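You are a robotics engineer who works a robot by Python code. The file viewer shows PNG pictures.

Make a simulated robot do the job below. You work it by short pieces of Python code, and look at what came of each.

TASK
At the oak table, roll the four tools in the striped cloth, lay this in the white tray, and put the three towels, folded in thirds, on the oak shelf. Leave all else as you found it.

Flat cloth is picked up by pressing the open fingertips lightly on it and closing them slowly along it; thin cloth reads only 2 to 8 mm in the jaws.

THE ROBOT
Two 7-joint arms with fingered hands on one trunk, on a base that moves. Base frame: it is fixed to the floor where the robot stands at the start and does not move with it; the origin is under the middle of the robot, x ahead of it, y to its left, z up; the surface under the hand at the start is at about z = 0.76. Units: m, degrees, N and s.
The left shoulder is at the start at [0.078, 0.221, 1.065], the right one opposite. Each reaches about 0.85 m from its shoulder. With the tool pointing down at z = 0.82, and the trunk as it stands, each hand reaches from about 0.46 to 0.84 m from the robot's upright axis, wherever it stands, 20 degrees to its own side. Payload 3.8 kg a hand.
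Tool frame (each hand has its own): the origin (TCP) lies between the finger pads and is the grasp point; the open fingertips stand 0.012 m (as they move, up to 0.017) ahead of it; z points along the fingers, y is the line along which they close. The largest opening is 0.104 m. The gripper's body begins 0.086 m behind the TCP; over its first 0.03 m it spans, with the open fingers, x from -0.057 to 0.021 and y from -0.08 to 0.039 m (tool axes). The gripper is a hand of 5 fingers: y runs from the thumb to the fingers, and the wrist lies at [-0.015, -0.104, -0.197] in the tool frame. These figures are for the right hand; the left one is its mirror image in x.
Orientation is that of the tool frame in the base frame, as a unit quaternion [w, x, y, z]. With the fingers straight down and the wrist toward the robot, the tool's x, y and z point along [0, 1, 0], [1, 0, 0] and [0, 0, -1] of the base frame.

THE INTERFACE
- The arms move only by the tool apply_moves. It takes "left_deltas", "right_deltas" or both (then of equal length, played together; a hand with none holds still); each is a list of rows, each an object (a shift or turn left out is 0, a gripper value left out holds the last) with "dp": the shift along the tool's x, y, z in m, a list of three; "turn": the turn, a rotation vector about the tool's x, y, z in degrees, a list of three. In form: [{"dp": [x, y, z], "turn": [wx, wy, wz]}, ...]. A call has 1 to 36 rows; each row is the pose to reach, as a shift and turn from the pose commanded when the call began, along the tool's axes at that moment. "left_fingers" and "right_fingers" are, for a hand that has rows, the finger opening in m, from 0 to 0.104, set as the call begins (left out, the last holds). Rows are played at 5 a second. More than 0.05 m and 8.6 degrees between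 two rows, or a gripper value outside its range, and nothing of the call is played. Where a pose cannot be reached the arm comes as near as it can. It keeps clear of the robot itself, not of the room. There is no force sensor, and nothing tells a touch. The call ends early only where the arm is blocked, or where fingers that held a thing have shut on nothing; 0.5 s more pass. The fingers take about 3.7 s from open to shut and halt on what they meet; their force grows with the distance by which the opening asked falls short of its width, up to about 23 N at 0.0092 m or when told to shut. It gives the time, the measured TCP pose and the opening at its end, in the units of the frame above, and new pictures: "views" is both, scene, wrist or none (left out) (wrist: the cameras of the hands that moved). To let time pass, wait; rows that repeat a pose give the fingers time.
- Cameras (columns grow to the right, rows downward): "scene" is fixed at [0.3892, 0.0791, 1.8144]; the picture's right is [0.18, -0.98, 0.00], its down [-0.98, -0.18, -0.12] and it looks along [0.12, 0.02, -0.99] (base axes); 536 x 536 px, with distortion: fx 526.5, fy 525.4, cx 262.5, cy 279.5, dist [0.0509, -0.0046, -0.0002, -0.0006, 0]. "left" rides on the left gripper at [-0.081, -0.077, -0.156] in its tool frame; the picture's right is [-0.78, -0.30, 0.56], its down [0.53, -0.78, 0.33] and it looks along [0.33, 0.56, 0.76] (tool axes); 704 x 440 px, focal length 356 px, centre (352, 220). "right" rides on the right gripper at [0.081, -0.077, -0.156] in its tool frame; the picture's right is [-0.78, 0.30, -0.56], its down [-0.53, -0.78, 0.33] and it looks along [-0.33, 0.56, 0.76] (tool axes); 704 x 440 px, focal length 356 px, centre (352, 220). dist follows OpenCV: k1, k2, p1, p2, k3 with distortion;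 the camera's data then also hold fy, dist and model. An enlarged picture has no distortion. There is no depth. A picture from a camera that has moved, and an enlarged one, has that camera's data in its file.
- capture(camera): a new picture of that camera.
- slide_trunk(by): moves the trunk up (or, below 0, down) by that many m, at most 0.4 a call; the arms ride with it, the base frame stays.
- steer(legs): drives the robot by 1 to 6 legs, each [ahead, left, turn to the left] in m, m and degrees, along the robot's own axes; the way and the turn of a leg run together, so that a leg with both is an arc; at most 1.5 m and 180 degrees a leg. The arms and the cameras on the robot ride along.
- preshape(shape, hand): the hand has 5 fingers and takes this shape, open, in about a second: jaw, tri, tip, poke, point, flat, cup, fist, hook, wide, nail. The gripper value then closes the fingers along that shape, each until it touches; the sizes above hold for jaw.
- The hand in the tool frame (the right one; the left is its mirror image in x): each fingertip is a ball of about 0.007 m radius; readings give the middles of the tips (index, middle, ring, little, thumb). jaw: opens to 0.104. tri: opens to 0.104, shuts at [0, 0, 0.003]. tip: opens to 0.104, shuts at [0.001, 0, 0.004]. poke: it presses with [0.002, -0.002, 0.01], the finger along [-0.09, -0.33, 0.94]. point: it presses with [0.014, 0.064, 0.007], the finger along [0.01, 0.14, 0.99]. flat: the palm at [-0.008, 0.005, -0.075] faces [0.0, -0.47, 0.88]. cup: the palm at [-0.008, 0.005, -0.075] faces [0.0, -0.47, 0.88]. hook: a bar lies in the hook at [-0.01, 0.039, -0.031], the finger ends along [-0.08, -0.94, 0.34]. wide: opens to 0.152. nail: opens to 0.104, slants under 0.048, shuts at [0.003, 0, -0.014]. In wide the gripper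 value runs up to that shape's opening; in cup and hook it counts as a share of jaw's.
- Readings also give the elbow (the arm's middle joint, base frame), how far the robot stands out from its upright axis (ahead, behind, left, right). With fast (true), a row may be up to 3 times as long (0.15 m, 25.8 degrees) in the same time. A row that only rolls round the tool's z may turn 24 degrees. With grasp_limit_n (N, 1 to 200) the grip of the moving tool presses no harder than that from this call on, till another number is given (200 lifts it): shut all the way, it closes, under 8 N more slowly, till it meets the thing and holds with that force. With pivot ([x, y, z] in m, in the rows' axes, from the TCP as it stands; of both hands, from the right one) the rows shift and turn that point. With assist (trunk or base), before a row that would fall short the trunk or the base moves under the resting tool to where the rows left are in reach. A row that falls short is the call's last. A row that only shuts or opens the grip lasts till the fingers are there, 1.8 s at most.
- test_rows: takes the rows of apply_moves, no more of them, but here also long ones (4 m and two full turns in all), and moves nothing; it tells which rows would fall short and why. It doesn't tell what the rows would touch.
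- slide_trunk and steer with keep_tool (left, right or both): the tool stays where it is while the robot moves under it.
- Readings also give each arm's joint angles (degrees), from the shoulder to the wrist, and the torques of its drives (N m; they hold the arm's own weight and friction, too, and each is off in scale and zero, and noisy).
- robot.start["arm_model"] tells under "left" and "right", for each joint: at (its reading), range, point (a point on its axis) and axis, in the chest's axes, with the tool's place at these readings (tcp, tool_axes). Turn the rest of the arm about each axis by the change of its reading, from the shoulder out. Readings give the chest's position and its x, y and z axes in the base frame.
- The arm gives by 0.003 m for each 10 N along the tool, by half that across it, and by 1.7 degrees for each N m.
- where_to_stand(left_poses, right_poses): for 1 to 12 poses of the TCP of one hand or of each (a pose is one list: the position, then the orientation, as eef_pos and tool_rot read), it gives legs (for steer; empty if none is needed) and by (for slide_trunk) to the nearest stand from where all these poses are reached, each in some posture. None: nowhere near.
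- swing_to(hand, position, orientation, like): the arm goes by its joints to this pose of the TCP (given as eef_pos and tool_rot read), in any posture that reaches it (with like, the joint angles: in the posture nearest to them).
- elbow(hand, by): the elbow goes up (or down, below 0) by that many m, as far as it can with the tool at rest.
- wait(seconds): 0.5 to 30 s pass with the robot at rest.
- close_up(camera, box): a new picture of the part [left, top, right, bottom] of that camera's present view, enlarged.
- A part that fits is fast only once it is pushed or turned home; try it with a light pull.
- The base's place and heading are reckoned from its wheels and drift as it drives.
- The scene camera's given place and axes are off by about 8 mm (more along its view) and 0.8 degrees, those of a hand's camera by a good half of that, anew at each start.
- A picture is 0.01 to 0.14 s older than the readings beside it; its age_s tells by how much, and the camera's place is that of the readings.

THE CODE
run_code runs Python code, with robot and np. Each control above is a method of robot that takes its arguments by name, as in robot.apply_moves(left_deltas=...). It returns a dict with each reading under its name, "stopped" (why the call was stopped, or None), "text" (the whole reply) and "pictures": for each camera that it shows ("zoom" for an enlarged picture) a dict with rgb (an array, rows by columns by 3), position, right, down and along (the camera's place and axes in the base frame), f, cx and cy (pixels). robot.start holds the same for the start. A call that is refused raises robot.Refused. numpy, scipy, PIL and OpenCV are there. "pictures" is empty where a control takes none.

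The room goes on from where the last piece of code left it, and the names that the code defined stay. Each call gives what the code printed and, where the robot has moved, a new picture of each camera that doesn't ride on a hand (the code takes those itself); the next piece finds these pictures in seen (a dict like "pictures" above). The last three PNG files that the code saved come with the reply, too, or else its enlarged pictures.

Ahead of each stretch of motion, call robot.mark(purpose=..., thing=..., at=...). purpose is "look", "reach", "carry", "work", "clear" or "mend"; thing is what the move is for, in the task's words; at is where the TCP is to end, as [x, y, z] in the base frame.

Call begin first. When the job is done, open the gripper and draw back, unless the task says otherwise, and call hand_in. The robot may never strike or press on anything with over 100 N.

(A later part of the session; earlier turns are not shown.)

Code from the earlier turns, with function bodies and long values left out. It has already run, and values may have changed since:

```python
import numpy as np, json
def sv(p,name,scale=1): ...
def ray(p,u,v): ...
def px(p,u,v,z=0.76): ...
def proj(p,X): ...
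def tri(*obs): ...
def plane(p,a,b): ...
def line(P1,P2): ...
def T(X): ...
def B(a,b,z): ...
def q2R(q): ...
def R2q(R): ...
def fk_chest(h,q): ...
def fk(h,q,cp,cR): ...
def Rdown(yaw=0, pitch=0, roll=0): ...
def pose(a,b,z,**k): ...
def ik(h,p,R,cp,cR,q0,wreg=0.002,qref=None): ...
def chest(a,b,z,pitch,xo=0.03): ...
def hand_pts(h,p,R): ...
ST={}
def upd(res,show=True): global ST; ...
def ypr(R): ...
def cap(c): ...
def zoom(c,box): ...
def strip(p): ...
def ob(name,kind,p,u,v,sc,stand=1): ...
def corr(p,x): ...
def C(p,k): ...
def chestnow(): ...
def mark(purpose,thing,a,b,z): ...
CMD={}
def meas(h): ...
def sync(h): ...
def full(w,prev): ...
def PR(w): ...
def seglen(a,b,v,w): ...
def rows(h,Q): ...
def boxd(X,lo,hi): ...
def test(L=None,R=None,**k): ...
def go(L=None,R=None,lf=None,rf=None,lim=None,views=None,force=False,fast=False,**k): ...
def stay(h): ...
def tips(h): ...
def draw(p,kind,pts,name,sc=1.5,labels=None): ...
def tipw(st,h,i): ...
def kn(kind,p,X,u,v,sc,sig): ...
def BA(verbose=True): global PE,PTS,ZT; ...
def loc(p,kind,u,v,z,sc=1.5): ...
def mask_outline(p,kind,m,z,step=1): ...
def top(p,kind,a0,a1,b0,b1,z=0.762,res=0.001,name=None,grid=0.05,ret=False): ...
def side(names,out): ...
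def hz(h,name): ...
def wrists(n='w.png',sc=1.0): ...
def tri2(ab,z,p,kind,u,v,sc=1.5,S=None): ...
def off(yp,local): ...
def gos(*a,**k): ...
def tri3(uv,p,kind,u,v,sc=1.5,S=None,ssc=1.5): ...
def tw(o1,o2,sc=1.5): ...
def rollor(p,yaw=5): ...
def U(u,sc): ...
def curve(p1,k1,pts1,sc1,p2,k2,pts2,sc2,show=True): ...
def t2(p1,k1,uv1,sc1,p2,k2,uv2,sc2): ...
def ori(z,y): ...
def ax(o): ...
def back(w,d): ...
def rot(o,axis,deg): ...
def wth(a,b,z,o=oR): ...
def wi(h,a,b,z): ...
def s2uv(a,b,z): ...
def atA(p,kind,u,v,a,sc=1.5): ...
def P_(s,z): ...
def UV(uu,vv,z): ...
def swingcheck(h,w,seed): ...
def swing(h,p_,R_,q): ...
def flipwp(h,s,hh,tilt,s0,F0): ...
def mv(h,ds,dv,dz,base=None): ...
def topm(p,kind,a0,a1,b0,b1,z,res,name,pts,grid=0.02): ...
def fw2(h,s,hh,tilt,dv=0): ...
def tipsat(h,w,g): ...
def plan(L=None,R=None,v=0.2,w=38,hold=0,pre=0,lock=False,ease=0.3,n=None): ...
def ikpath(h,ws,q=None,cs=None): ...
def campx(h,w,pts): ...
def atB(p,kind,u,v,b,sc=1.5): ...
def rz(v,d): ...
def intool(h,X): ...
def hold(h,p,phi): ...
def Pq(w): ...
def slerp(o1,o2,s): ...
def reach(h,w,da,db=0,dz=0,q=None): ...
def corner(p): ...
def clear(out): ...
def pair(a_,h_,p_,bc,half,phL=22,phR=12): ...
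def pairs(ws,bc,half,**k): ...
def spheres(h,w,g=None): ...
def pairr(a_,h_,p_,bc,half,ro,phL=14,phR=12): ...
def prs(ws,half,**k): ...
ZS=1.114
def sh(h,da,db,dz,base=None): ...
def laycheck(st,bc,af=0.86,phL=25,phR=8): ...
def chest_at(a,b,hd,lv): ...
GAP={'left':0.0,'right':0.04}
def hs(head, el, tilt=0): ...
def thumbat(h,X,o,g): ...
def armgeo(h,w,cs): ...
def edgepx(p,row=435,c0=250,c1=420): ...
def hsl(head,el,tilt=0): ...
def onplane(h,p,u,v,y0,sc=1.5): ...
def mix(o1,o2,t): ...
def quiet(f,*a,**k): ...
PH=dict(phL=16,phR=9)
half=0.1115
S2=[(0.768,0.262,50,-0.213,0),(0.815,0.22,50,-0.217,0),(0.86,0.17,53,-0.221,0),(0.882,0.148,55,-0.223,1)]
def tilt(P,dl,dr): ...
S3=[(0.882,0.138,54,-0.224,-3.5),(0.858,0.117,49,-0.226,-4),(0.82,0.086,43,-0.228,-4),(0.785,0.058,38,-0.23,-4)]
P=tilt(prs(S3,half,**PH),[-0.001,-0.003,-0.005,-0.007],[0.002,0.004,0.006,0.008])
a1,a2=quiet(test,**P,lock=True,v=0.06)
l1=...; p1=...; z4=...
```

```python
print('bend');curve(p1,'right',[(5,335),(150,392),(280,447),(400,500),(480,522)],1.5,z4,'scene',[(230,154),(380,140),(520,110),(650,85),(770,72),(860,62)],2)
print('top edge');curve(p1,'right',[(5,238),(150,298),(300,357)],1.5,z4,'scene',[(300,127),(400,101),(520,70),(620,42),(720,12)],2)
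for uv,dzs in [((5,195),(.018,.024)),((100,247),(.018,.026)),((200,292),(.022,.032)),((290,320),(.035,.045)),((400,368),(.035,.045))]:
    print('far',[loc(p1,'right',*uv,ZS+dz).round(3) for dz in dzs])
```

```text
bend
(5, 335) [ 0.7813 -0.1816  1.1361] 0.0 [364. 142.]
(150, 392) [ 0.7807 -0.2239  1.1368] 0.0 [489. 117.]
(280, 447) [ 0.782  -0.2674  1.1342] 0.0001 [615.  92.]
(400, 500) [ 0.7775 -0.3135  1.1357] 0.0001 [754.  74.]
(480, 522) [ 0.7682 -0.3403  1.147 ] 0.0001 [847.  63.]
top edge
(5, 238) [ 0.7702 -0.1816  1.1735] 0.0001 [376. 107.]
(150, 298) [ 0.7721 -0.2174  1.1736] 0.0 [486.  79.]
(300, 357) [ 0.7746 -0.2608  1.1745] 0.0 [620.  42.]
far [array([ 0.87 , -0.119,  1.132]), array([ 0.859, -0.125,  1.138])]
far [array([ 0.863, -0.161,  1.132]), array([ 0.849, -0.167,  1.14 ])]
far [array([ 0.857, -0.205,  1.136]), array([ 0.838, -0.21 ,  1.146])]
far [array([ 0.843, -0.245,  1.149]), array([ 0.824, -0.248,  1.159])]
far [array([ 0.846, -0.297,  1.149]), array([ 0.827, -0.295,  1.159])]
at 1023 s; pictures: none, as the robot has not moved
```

```python
e=curve(z4,'scene',[(930,150),(928,190)],2,p1,'right',[(523,525),(527,560),(529,600),(520,660)],1.5)
print('left crease',atA(l1,'left',520,637,0.741).round(3),[atB(l1,'left',*uv,-0.092).round(3) for uv in [(511,540),(516,590),(520,637)]])
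wl=(0.768,-0.119,ZS+0.037,*CMD['left'][3:]);wr=(0.749,-0.340,ZS+0.056,*CMD['right'][3:])
a1,a2=quiet(test,L=[wl],R=[wr],lock=True,v=0.04);print(a1,a2)
if a2.startswith('every row') and e[:,2].max()<ZS+0.043:
    mark('work','grey towel: fold in thirds on the oak shelf',*wr[:3])
    go(L=[wl],R=[wr],v=0.04,lock=True,force=True)
    p1=cap('right');l1=cap('left');z4=zoom('scene',[200,0,460,130]);sv(z4,'z3.png',2);sv(p1,'r.png',1.5);sv(l1,'l.png',1.5)
```

```text
(930, 150) [ 0.7444 -0.3687  1.1256] 0.0 [522. 644.]
(928, 190) [ 0.7225 -0.3561  1.1435] 0.0011 [520. 660.]
left crease [ 0.741 -0.091  1.129] [array([ 0.782, -0.092,  1.13 ]), array([ 0.757, -0.092,  1.13 ]), array([ 0.739, -0.092,  1.131])]
6 rows {'shelf': 0.02, 'wall': 0.118, 'hands': 0.076, 'ends': 0.126} every row is in reach left fingertips at the last pose, as now bent (base frame): [[0.764,
  l t=1025.0 rows 6 [ 0.7681 -0.1205  1.15  ] [-14.1  39.2 -12.2] err [ 0.1 -1.5 -1. ] gap 0.0 elb [0.37 0.22 1.2 ]
  r t=1025.0 rows 6 [ 0.7485 -0.3397  1.1691] [ 1.8 38.3  7.2] err [-0.5  0.3 -0.9] gap 0.0 elb [ 0.27 -0.48  1.4 ]
at 1025 s; pictures: scene, z3.png, r.png, l.png
```

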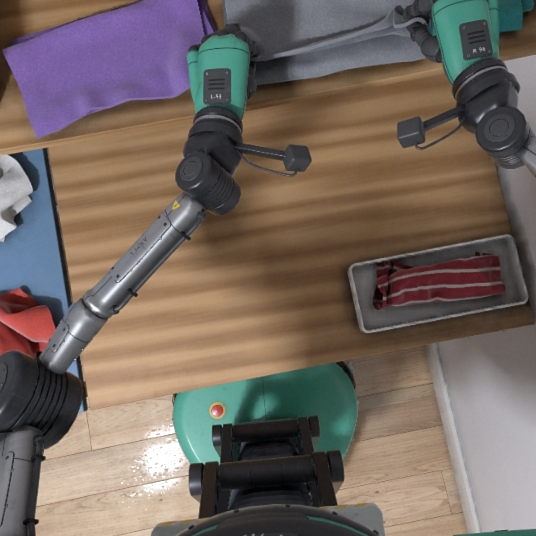

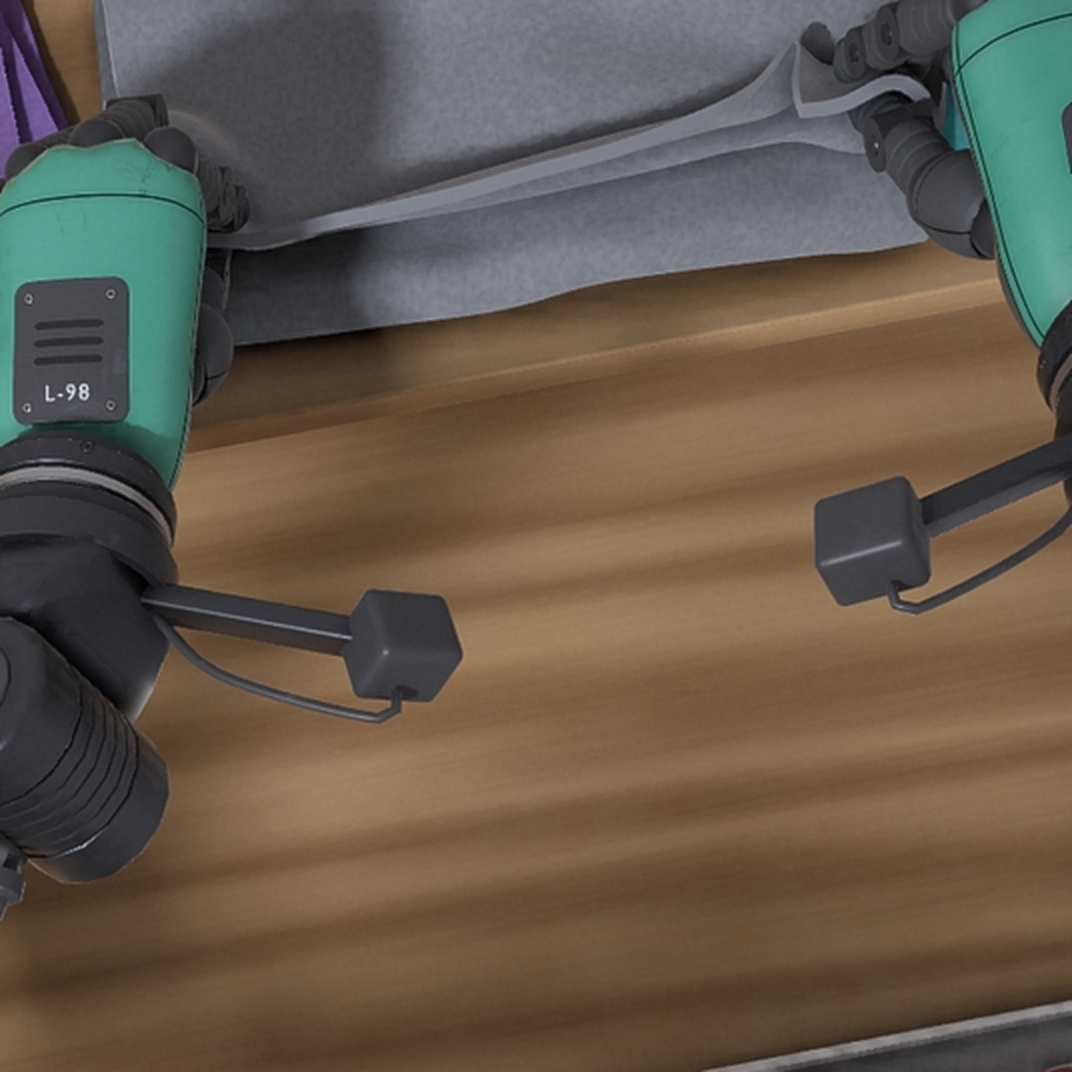

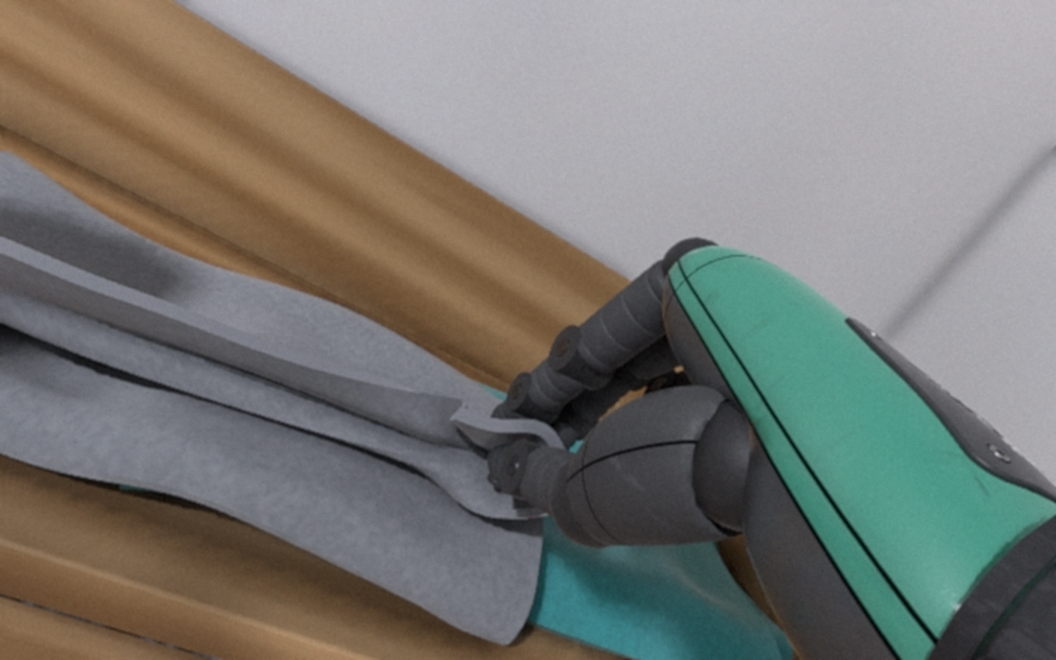

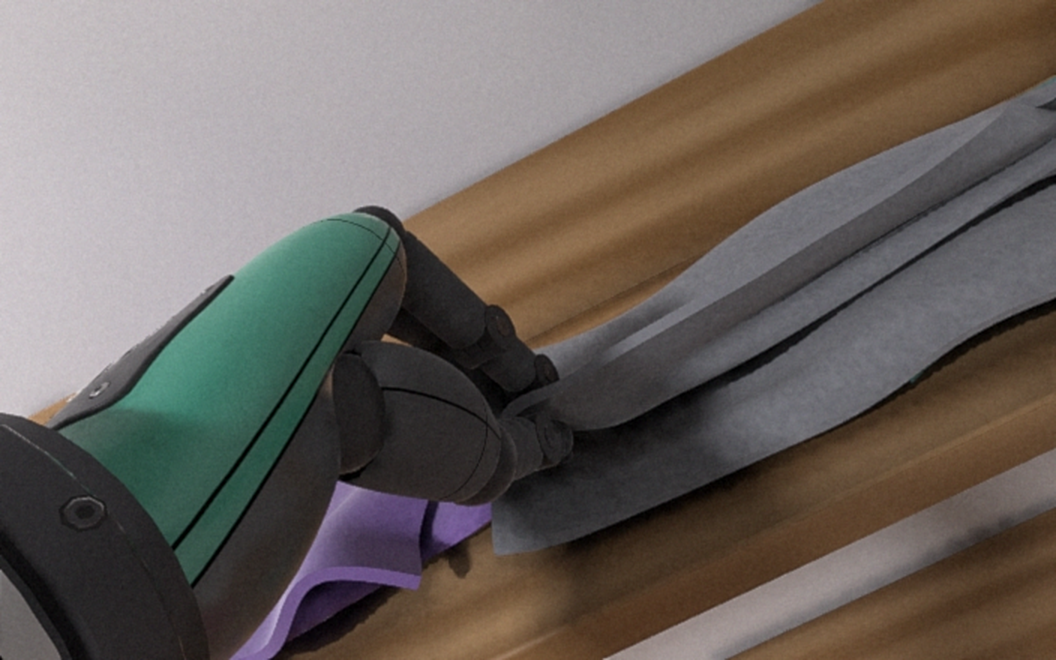

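```python
mark('clear','grey towel',0.68,-0.36,ZS+0.11)
go(L=[sh('left',-0.006,0,0.006)],R=[sh('right',-0.006,0,0.008)],lf=0.036,rf=0.036,n=5,force=True);GAP.update(left=0.036,right=0.036)
za=zoom('scene',[200,0,460,130]);sv(za,'z0.png',1.5)
wl=[sh('left',-0.026,0.008,0.006),sh('left',-0.075,0.025,0.06)];wr=[sh('right',-0.026,-0.008,0.006),sh('right',-0.07,-0.005,0.055)]
print(quiet(test,L=wl,R=wr,lock=True,v=0.06))
go(L=wl,R=wr,v=0.065,lock=True,force=True);print(ST['stands out'])
p1=cap('right');l1=cap('left');z4=zoom('scene',[200,0,460,130]);sv(z4,'z3.png',2);sv(p1,'r.png',1.5);sv(l1,'l.png',1.5)
```

```text
l t=1027.5 rows 5 [ 0.7622 -0.1203  1.1565] [-14.1  39.4 -12.2] err [ 0.2 -1.3 -0.5] gap 0.0368 elb [0.37 0.22 1.2 ]
  r t=1027.5 rows 5 [ 0.7436 -0.3409  1.1776] [ 1.8 38.4  7.1] err [ 0.6 -0.9 -0.4] gap 0.0356 elb [ 0.27 -0.48  1.41]
("11 rows {'shelf': 0.015, 'wall': 0.136, 'hands': 0.079, 'ends': 0.133}", 'right hand would fall short: row 9, 10, 11 (row 9: joint 3, 5 at its end (1 is at the shou')
  l t=1029.4 rows 10 [ 0.6948 -0.0976  1.2013] [-14.1  39.4 -12.2] err [  7.8  -3.6 -15.7] gap 0.0368 elb [0.36 0.26 1.19]
  r t=1029.4 rows 10 [ 0.6853 -0.3484  1.2075] [ 1.8 38.4  7.1] err [ 12.3  -3.4 -25.5] gap 0.0356 elb [ 0.22 -0.5   1.45]
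[0.65, 0.38, 0.38, 0.54]
at 1029 s; pictures: scene, z3.png, r.png, l.png
```

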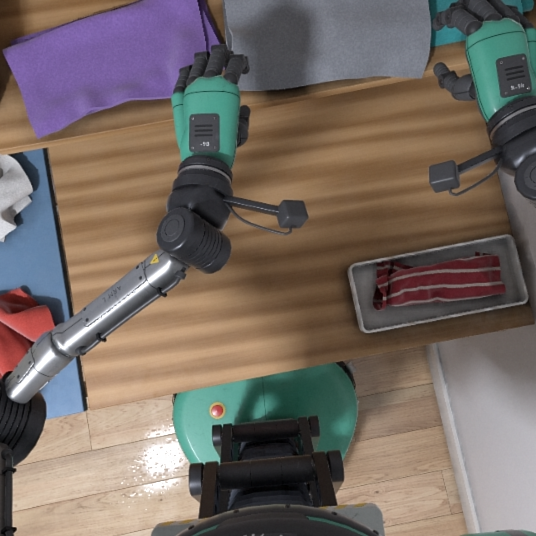

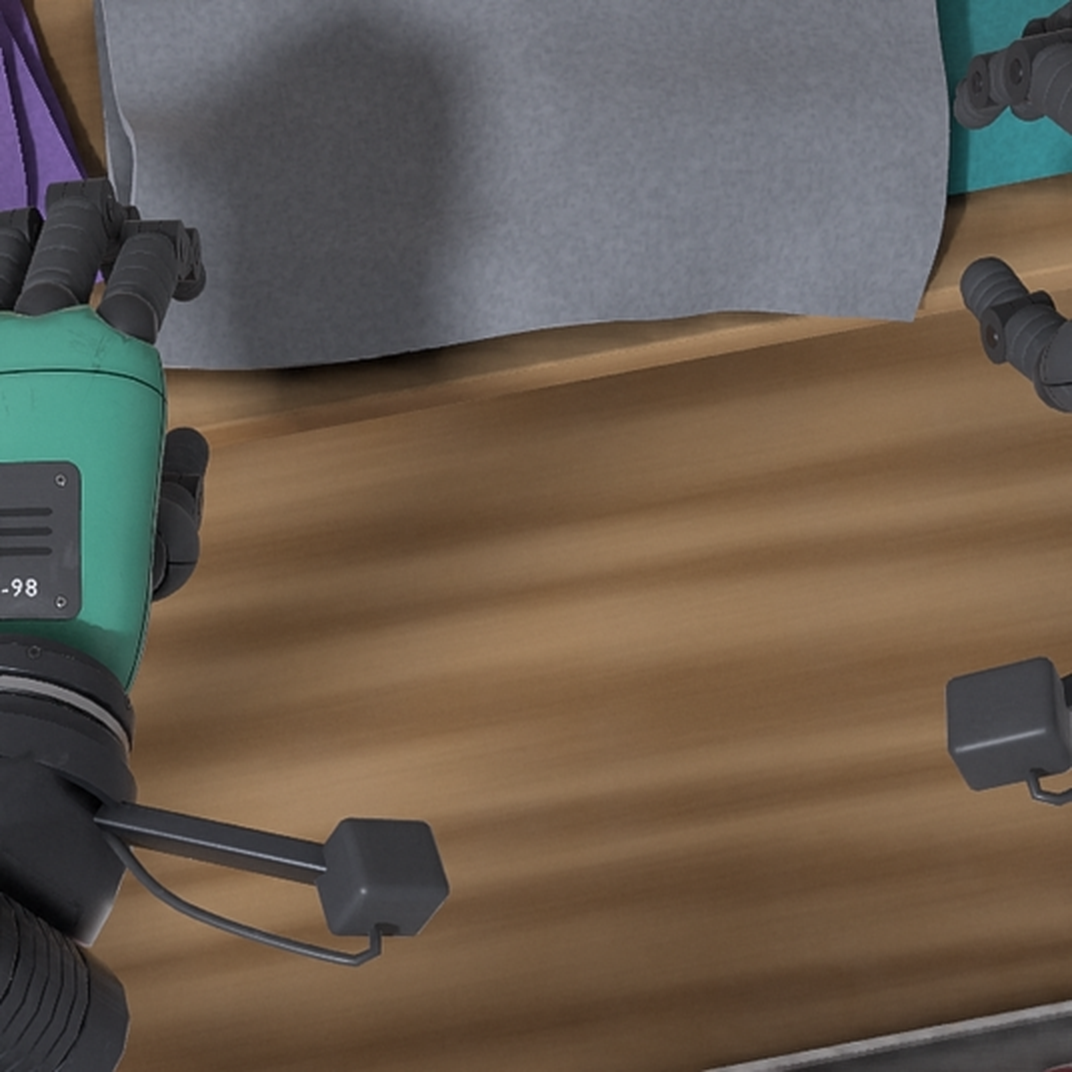

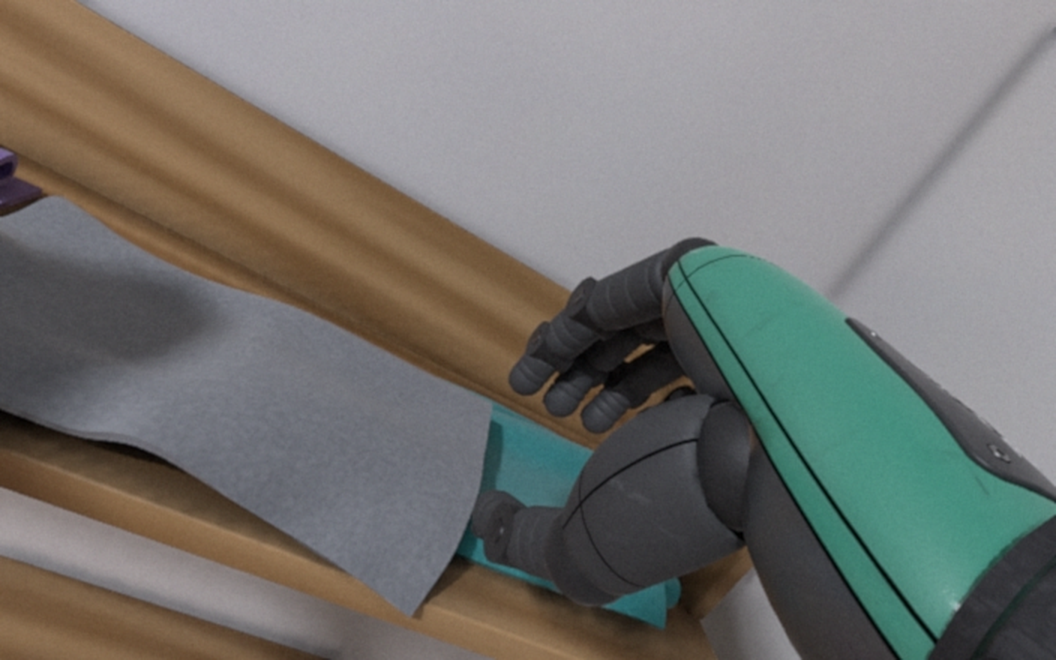

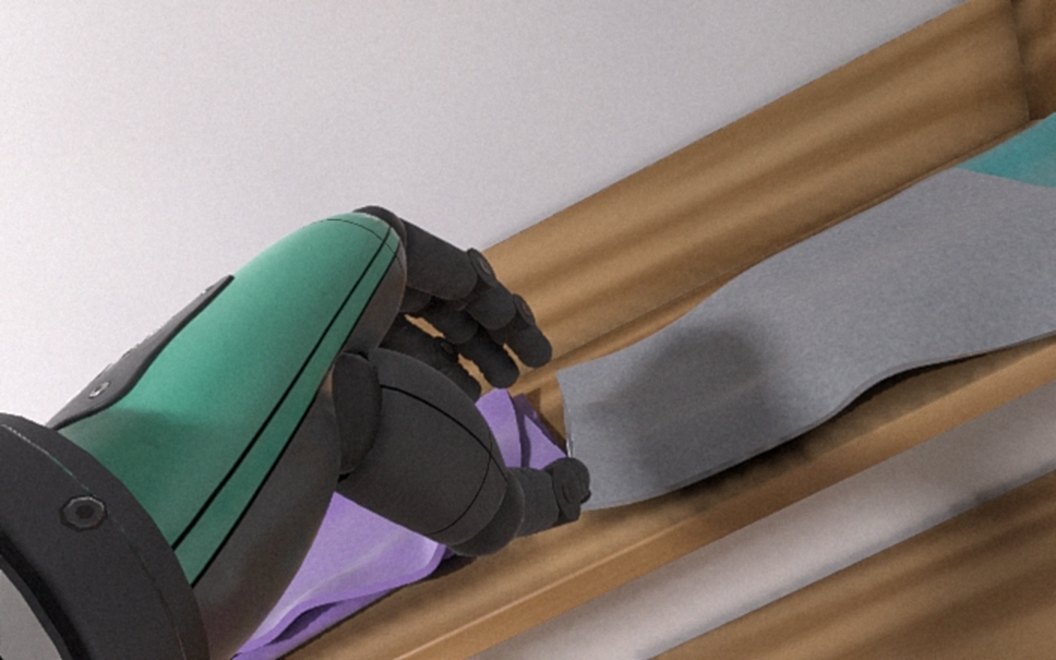

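```python
sync('left');sync('right');print(ST['right_joint angles'])
print('c2 right',t2(p1,'right',(492,402),1.5,l1,'left',(957,168),1.5))
print('c2 left',t2(p1,'right',(55,196),1.5,l1,'left',(559,370),1.5))
print('corner',t2(p1,'right',(414,614),1.5,z4,'scene',(915,320),2))
print('right edge');curve(z4,'scene',[(930,270),(944,220),(949,160),(946,90),(940,20)],2,p1,'right',[(414,614),(445,565),(470,520),(483,470),(488,430),(492,402)],1.5)
print('front edge');curve(z4,'scene',[(260,369),(400,351),(550,328),(700,314),(800,314)],2,p1,'right',[(0,410),(70,434),(130,444),(190,474),(300,542),(414,614)],1.5)
```

```text
[124.8, 59.2, -146.9, 106.5, 164.7, 28.1, -46.9]
c2 right (array([ 0.8253, -0.3739,  1.1501]), 0.0018)
c2 left (array([ 0.845 , -0.1084,  1.1432]), 0.0043)
corner (array([ 0.6961, -0.3568,  1.1044]), 0.0013)
right edge
(930, 270) [ 0.7012 -0.3568  1.1299] 0.0 [445. 565.]
(944, 220) [ 0.709  -0.3581  1.1471] 0.0 [468. 524.]
(949, 160) [ 0.7187 -0.3552  1.1667] 0.0007 [482. 474.]
(946, 90) [ 0.7544 -0.3698  1.1432] 0.0013 [482. 474.]
(940, 20) [ 0.7911 -0.3834  1.1216] 0.0014 [483. 471.]
front edge
(260, 369) [ 0.7576 -0.1466  1.0604] 0.012 [  0. 410.]
(400, 351) [ 0.7205 -0.1822  1.1086] 0.0001 [ 13. 415.]
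(550, 328) [ 0.7116 -0.2309  1.1219] 0.0001 [145. 451.]
(700, 314) [ 0.7118 -0.2851  1.1089] 0.0001 [270. 524.]
(800, 314) [ 0.7076 -0.3209  1.1026] 0.0001 [343. 569.]
at 1029 s; pictures: none, as the robot has not moved
```

```python
oS=(-6,35,-2);g=0.0356
ws=[thumbat('right',X,oS,g) for X in [(0.745,-0.34,ZS+0.075),(0.782,-0.337,ZS+0.033),(0.822,-0.337,ZS+0.033)]]
out=[(ws[-1][0]-0.004,ws[-1][1],ws[-1][2]+0.03,*oS),(0.78,-0.33,ZS+0.12,-12,40,-4),(0.66,-0.30,ZS+0.11,-18,50,-8)]
print(np.round(ws,3));print(quiet(test,R=ws,v=0.1));r=test(R=ws+out,v=0.15);print(r['text'][:400])
```

```text
[[ 0.764 -0.341  1.206 -6.    35.    -2.   ]
 [ 0.801 -0.338  1.164 -6.    35.    -2.   ]
 [ 0.841 -0.338  1.164 -6.    35.    -2.   ]]
("11 rows {'shelf': 0.022, 'wall': 0.053, 'hands': 0.089, 'ends': 0.136}", 'right hand would fall short: row 2, 3, 4, 5, 6, 7, 8, 9, 10, 11 (row 2: joint 3, 5 at its ')
15 rows {'shelf': 0.022, 'wall': 0.054, 'hands': 0.001, 'ends': 0.136}
right hand would fall short: row 1, 2, 3, 4, 5, 6, 7, 8, 9, 10, 11, 12, 13, 14, 15 (row 1: joint 3, 5 at its end (1 is at the shoulder); short by 0.007 m and 2.0 degrees; another posture of the arm reaches the last pose; with assist the robot looks for a place from which the rows are in reach)
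right fingertips at the last pose, as now bent (base frame): [[0.743, -0.031, 1.24], [0.744, -0.048, 1.242], [0.742, -0.064, 1.247], [0.735, -0.079, 1.258], [0.71, -0.044, 1.202]]
right hand would fall short: row 1, 2, 3, 4, 5, 6, 7, 8, 9, 10, 11, 12, 13, 14, 15 (row 1: joint 3, 5 at its end (1 is at the shoulder); short by 0.007 m and 2.0 degrees; another posture of the arm reaches the last pose; with assist the robot looks for a place from which the rows are in reach)
right fingertips at the last pose, as now bent (base frame): [[0.743, -0.031, 1.24], [0.744, -0.048, 1.24
at 1029 s; pictures: scene
```

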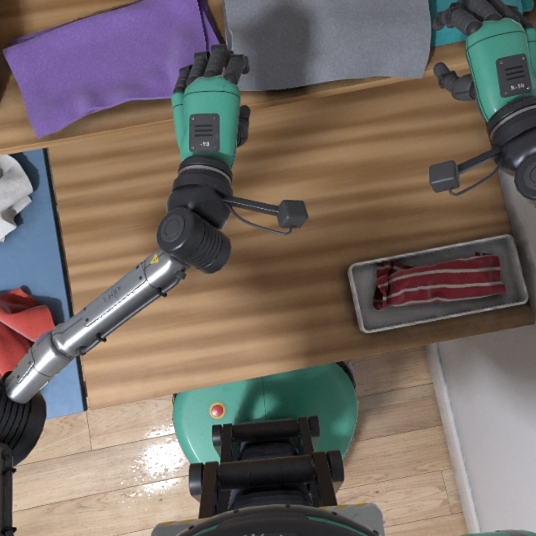

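```python
for oS in [(2,38,7),(8,38,7),(14,38,6)]:
    ws=[thumbat('right',X,oS,g) for X in [(0.745,-0.34,ZS+0.075),(0.782,-0.337,ZS+0.033),(0.822,-0.337,ZS+0.033)]]
    out=[(ws[-1][0]-0.004,ws[-1][1],ws[-1][2]+0.03,*oS),(0.78,-0.335,ZS+0.12,*oS)]
    print(oS,quiet(test,R=ws+out,v=0.1),np.round(armgeo('right',ws[-1],chestnow()),3))
```

```text
(2, 38, 7) ("16 rows {'shelf': 0.022, 'wall': 0.055, 'hands': 0.105, 'ends': 0.126}", 'every row is in reach right fingertips at the last pose, as now bent (base frame): [[0.867') [ 0.572 -0.421]
(8, 38, 7) ("16 rows {'shelf': 0.022, 'wall': 0.055, 'hands': 0.107, 'ends': 0.119}", 'every row is in reach right fingertips at the last pose, as now bent (base frame): [[0.866') [ 0.581 -0.418]
(14, 38, 6) ("16 rows {'shelf': 0.022, 'wall': 0.055, 'hands': 0.108, 'ends': 0.114}", 'every row is in reach right fingertips at the last pose, as now bent (base frame): [[0.864') [ 0.591 -0.412]
at 1029 s; pictures: scene
```

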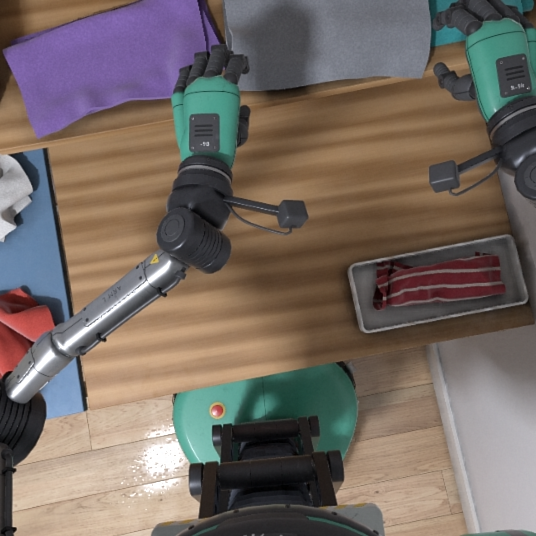

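```python
oS=(6,37,6)
ws=[thumbat('right',X,oS,g) for X in [(0.745,-0.34,ZS+0.075),(0.782,-0.337,ZS+0.033),(0.822,-0.337,ZS+0.033)]]
a1,a2=quiet(test,R=ws,v=0.1);print(a1,a2)
assert a2.startswith('every row')
mark('work','grey towel: smooth the top layer back',*ws[-1][:3])
go(R=ws[:2],v=0.08,force=True)
za=zoom('scene',[330,0,470,100]);sv(za,'z0.png',1.5)
go(R=ws[2:],v=0.03,force=True);print(ST['right_joint angles'])
zb=zoom('scene',[330,0,470,100]);sv(zb,'z1.png',1.5);side(['z0.png','z1.png'],'m.png');p2=cap('right');sv(p2,'r.png',1.5)
```

```text
11 rows {'shelf': 0.022, 'wall': 0.054, 'hands': 0.106, 'ends': 0.122} every row is in reach right fingertips at the last pose, as now bent (base frame): [[0.924
  r t=1032.0 rows 10 [ 0.8011 -0.3369  1.165 ] [ 5.8 37.3  6.1] err [1.  0.  0.8] gap 0.0356 elb [ 0.31 -0.44  1.39]
  r t=1034.0 rows 9 [ 0.8413 -0.3368  1.166 ] [ 5.8 37.3  6.1] err [1.2 0.1 1.8] gap 0.0356 elb [ 0.33 -0.41  1.36]
[89.7, 35.2, -114.4, 55.0, 141.8, 5.7, -29.9]
at 1034 s; pictures: scene, z1.png, m.png, r.png
```

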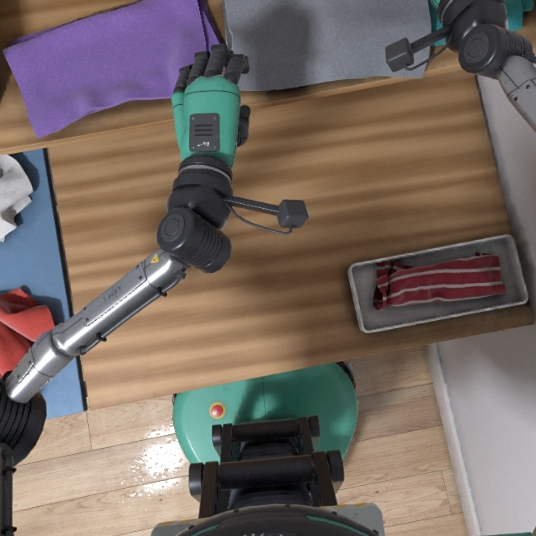

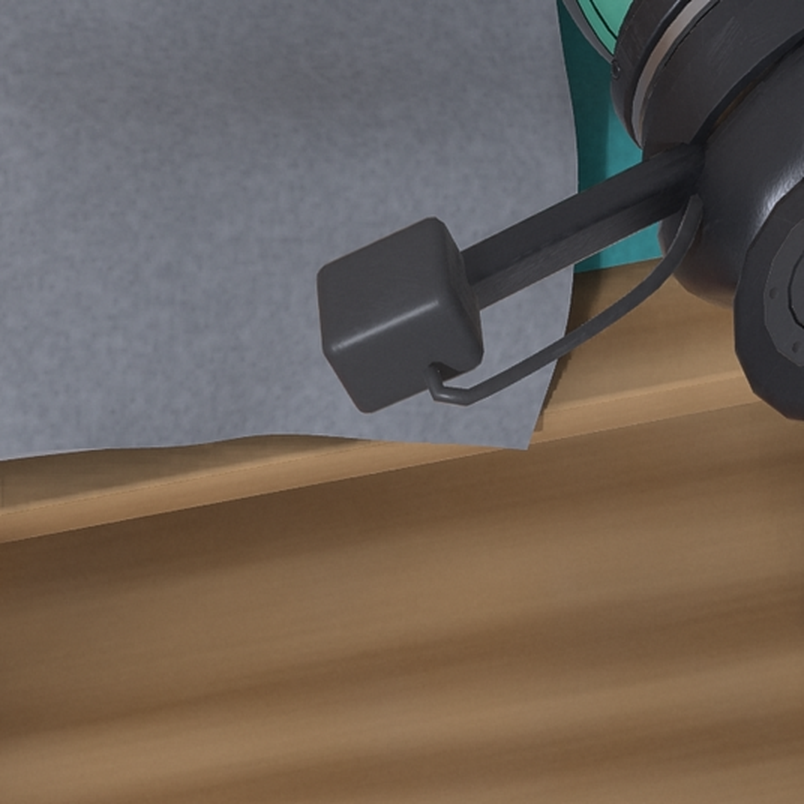

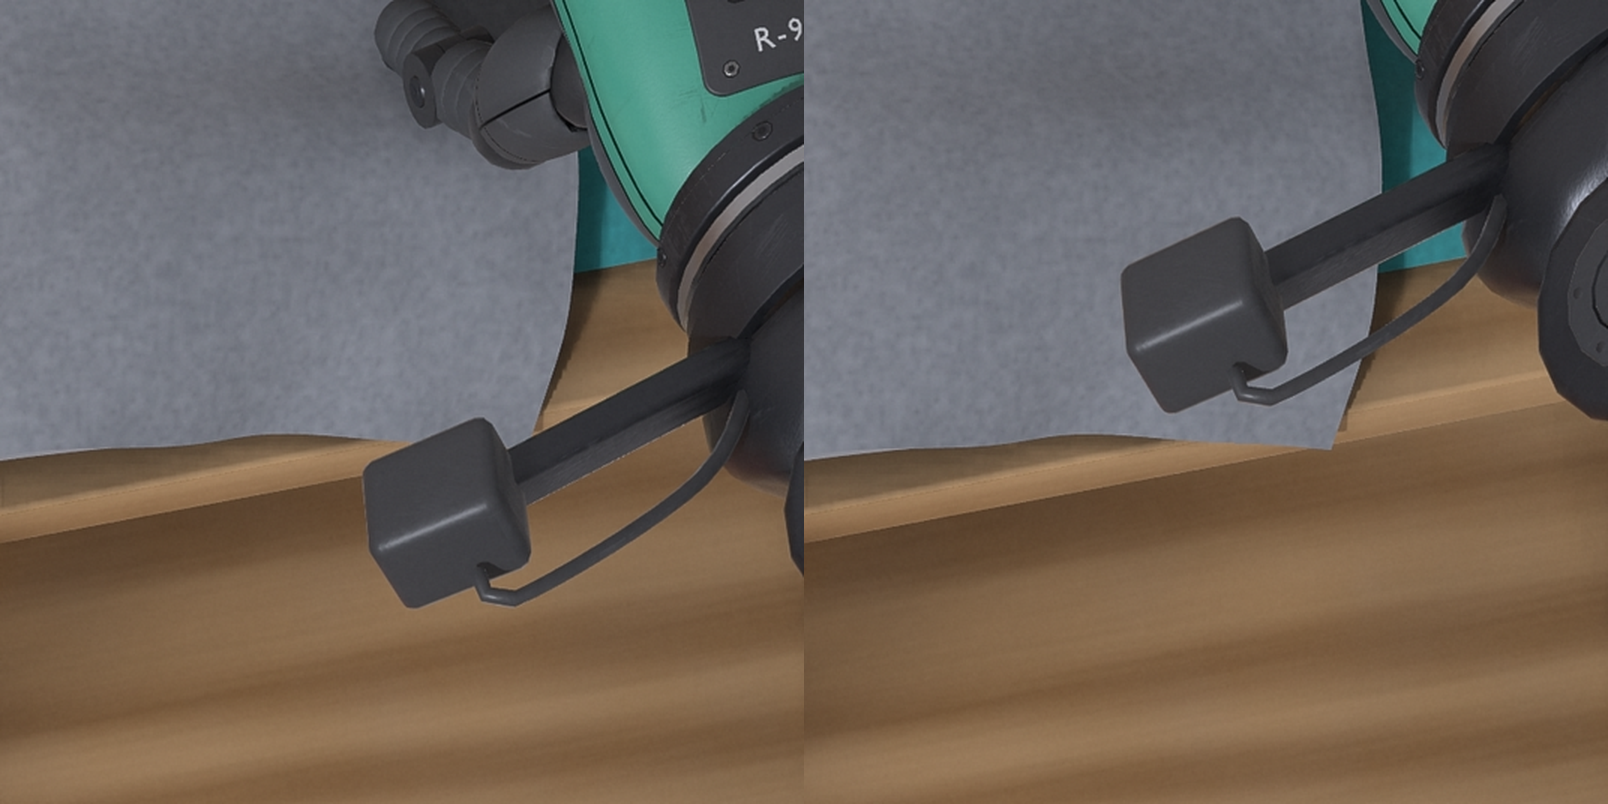

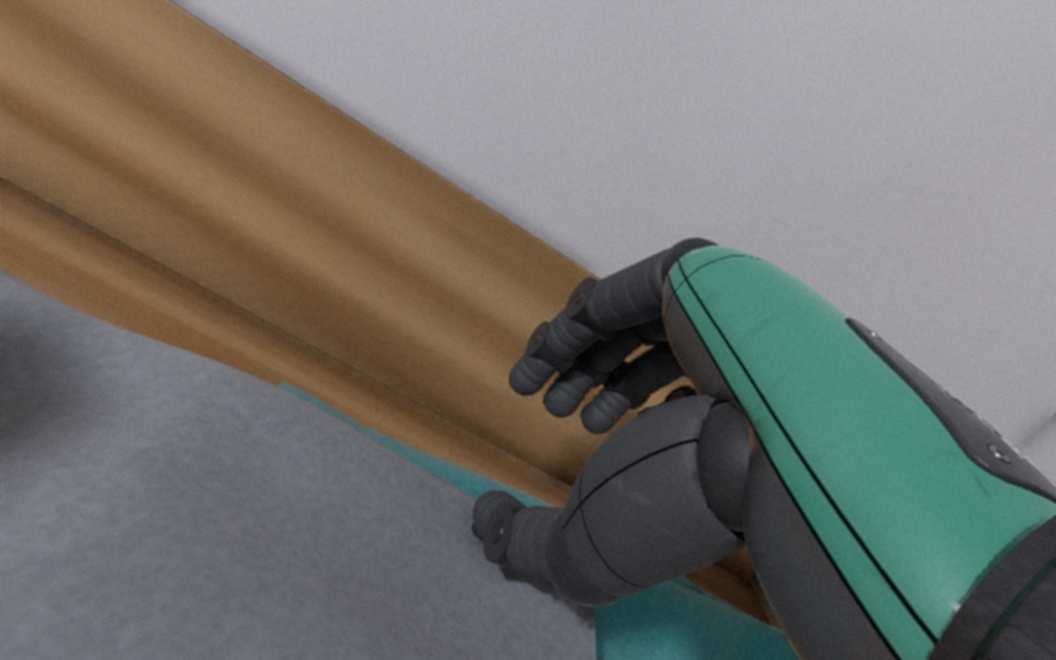

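```python
ws=[thumbat('right',X,oS,g) for X in [(0.805,-0.337,ZS+0.04),(0.782,-0.337,ZS+0.036),(0.778,-0.337,ZS+0.0255),(0.818,-0.337,ZS+0.0255)]]
a1,a2=quiet(test,R=ws,v=0.1);print(a1,a2)
assert a2.startswith('every row')
mark('work','grey towel: smooth the top layer back',*ws[-1][:3])
go(R=ws[:3],v=0.05,force=True)
za=zoom('scene',[330,0,470,100]);sv(za,'z0.png',1.5)
go(R=ws[3:],v=0.03,force=True);print(ST['right_joint angles'])
zb=zoom('scene',[330,0,470,100]);sv(zb,'z1.png',1.5);side(['z0.png','z1.png'],'m.png');p2=cap('right');sv(p2,'r.png',1.5)
```

```text
7 rows {'shelf': 0.015, 'wall': 0.058, 'hands': 0.143, 'ends': 0.123} every row is in reach right fingertips at the last pose, as now bent (base frame): [[0.92,
  r t=1035.9 rows 7 [ 0.7968 -0.3368  1.1579] [ 5.9 37.4  6. ] err [0.7 0.1 1.2] gap 0.0356 elb [ 0.31 -0.44  1.39]
  r t=1038.1 rows 9 [ 0.8369 -0.337   1.1582] [ 5.8 37.3  6.1] err [ 0.8 -0.1  1.5] gap 0.0356 elb [ 0.33 -0.42  1.36]
[89.4, 35.7, -115.1, 56.2, 139.6, 6.8, -27.6]
at 1038 s; pictures: scene, z1.png, m.png, r.png
```

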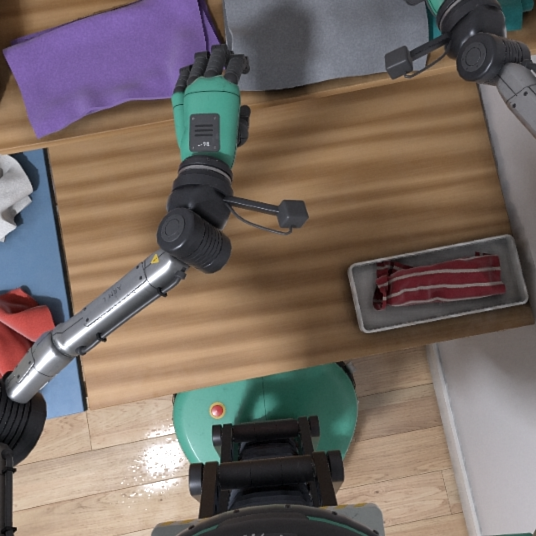

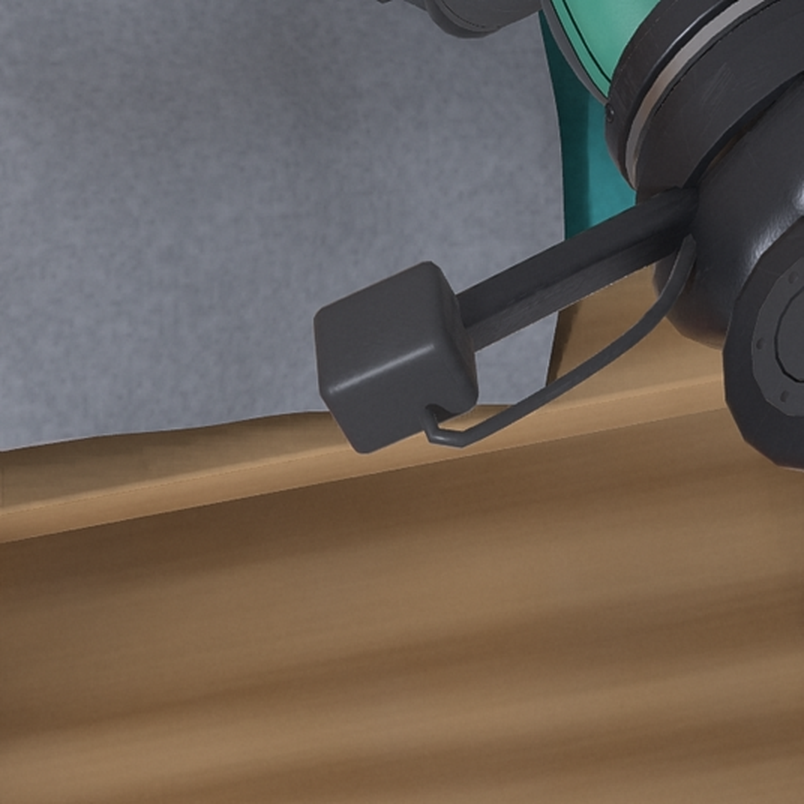

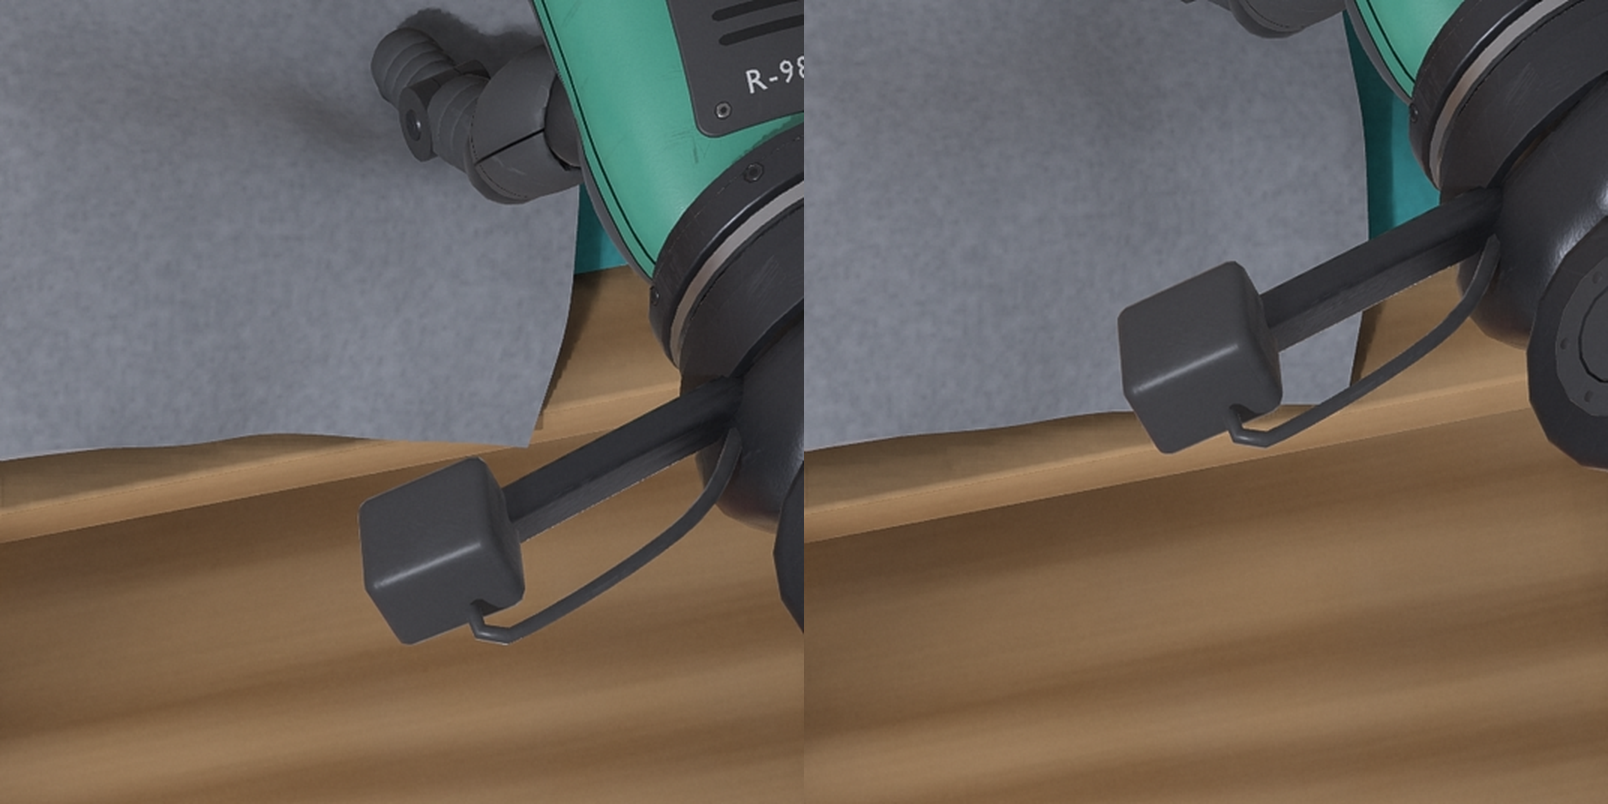

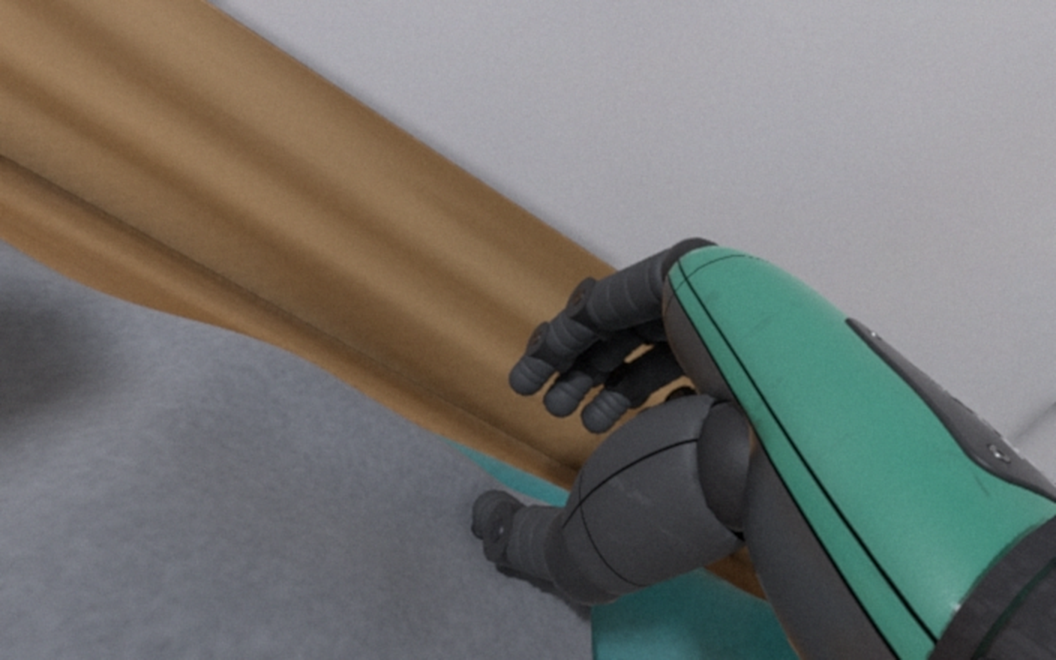

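```python
ws=[thumbat('right',X,oS,g) for X in [(0.821,-0.337,ZS+0.0225),(0.842,-0.337,ZS+0.023)]]
a1,a2=quiet(test,R=ws,v=0.1);print(a1,a2)
assert a2.startswith('every row')
go(R=ws,v=0.025,force=True);print(ST['right_joint angles'],ST['right_joint torques'])
zb=zoom('scene',[330,0,470,100]);sv(zb,'z1.png',1.5);p2=cap('right');sv(p2,'r.png',1.5)
```

```text
3 rows {'shelf': 0.012, 'wall': 0.034, 'hands': 0.146, 'ends': 0.122} every row is in reach right fingertips at the last pose, as now bent (base frame): [[0.942
  r t=1040.6 rows 7 [ 0.8607 -0.3369  1.1558] [ 5.9 37.4  6. ] err [0.6 0.1 1.6] gap 0.0368 elb [ 0.34 -0.39  1.33]
[80.4, 30.3, -97.6, 43.3, 129.3, -1.1, -29.9] [18.93, 0.28, 5.59, -0.28, 0.06, 0.98, -0.04]
at 1041 s; pictures: scene, z1.png, r.png
```

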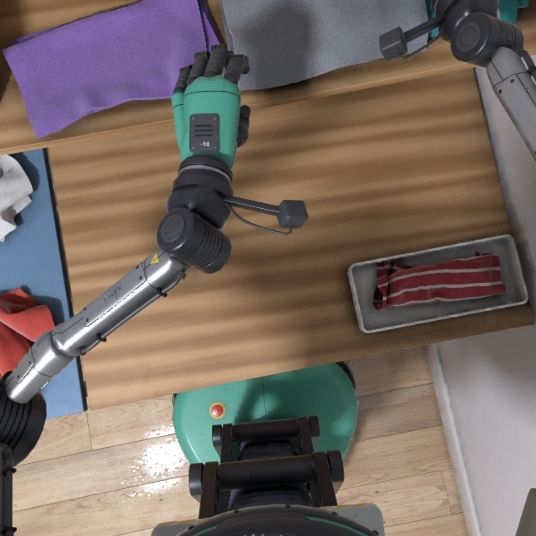

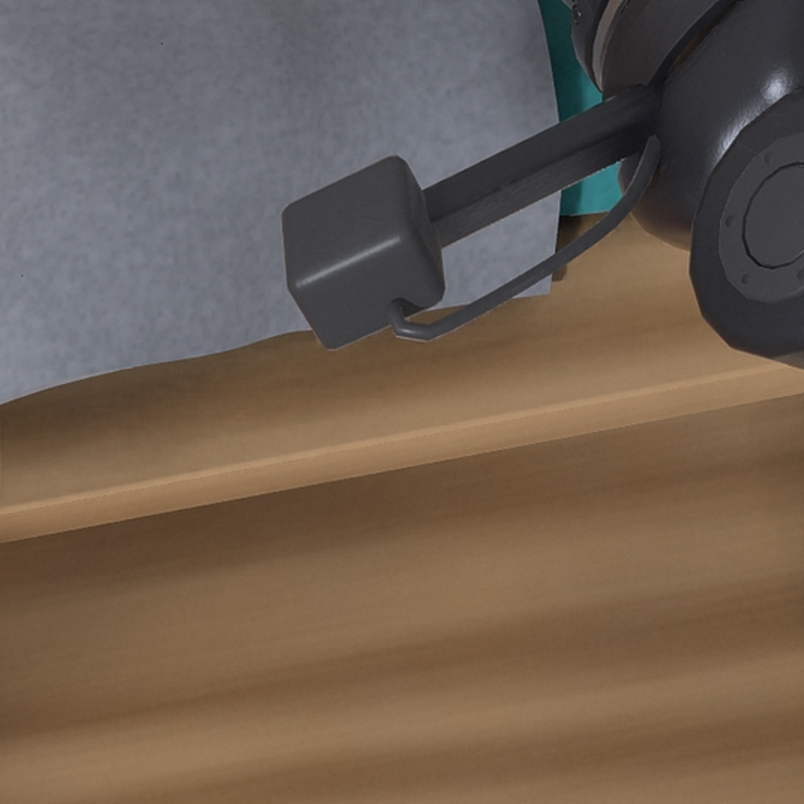

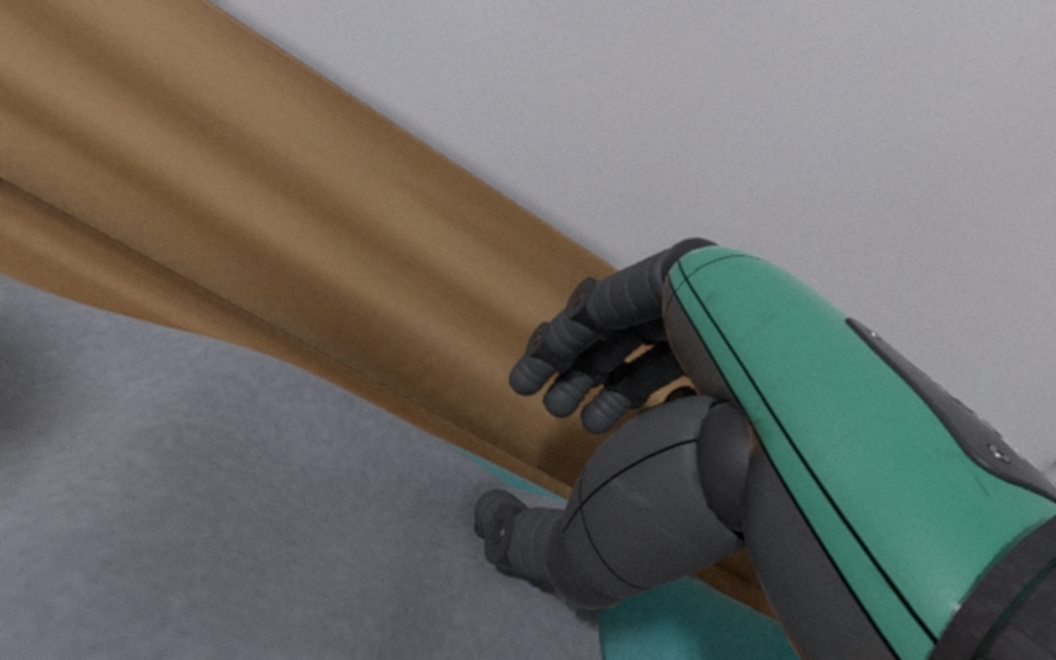

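```python
r0=tuple(CMD['right'])
W=[sh('right',-0.003,0,0.035),(0.80,-0.33,ZS+0.115,8,37,6),(0.72,-0.31,ZS+0.13,8,37,6)]
print(quiet(test,None,W))
cs=chestnow()
for w in [r0]+W: print(np.round(armgeo('right',w,cs),3))
print(T(ST['right_elbow']))
try:
    print(ikpath('right',W))
except Exception as e: print('ik',e)
```

```text
("7 rows {'shelf': 0.025, 'wall': 0.035, 'hands': 0.092, 'ends': 0.122}", 'every row is in reach right fingertips at the last pose, as now bent (base frame): [[0.801')
[ 0.599 -0.389]
[ 0.59  -0.403]
[ 0.531 -0.462]
[ 0.448 -0.502]
[ 0.343  -0.3903  1.3278]
r [ 0.857 -0.337  1.189  6.    37.     6.   ] [ 76.  33. -78.  49.  74. -11.  11.] 0.0 47 elb [ 0.33 -0.4   1.32]
r [ 0.8   -0.33   1.229  8.    37.     6.   ] [ 56.  40. -43.  74.  51. -29.  14.] 0.0 63 elb [ 0.28 -0.43  1.26]
r [ 0.72  -0.31   1.244  8.    37.     6.   ] [ 41.  48. -32.  99.  40. -38.  27.] 0.0 45 elb [ 0.23 -0.46  1.24]
[ 41.1975  48.0981 -31.6899  99.1771  39.552  -38.4138  27.2715]
at 1041 s; pictures: scene
```

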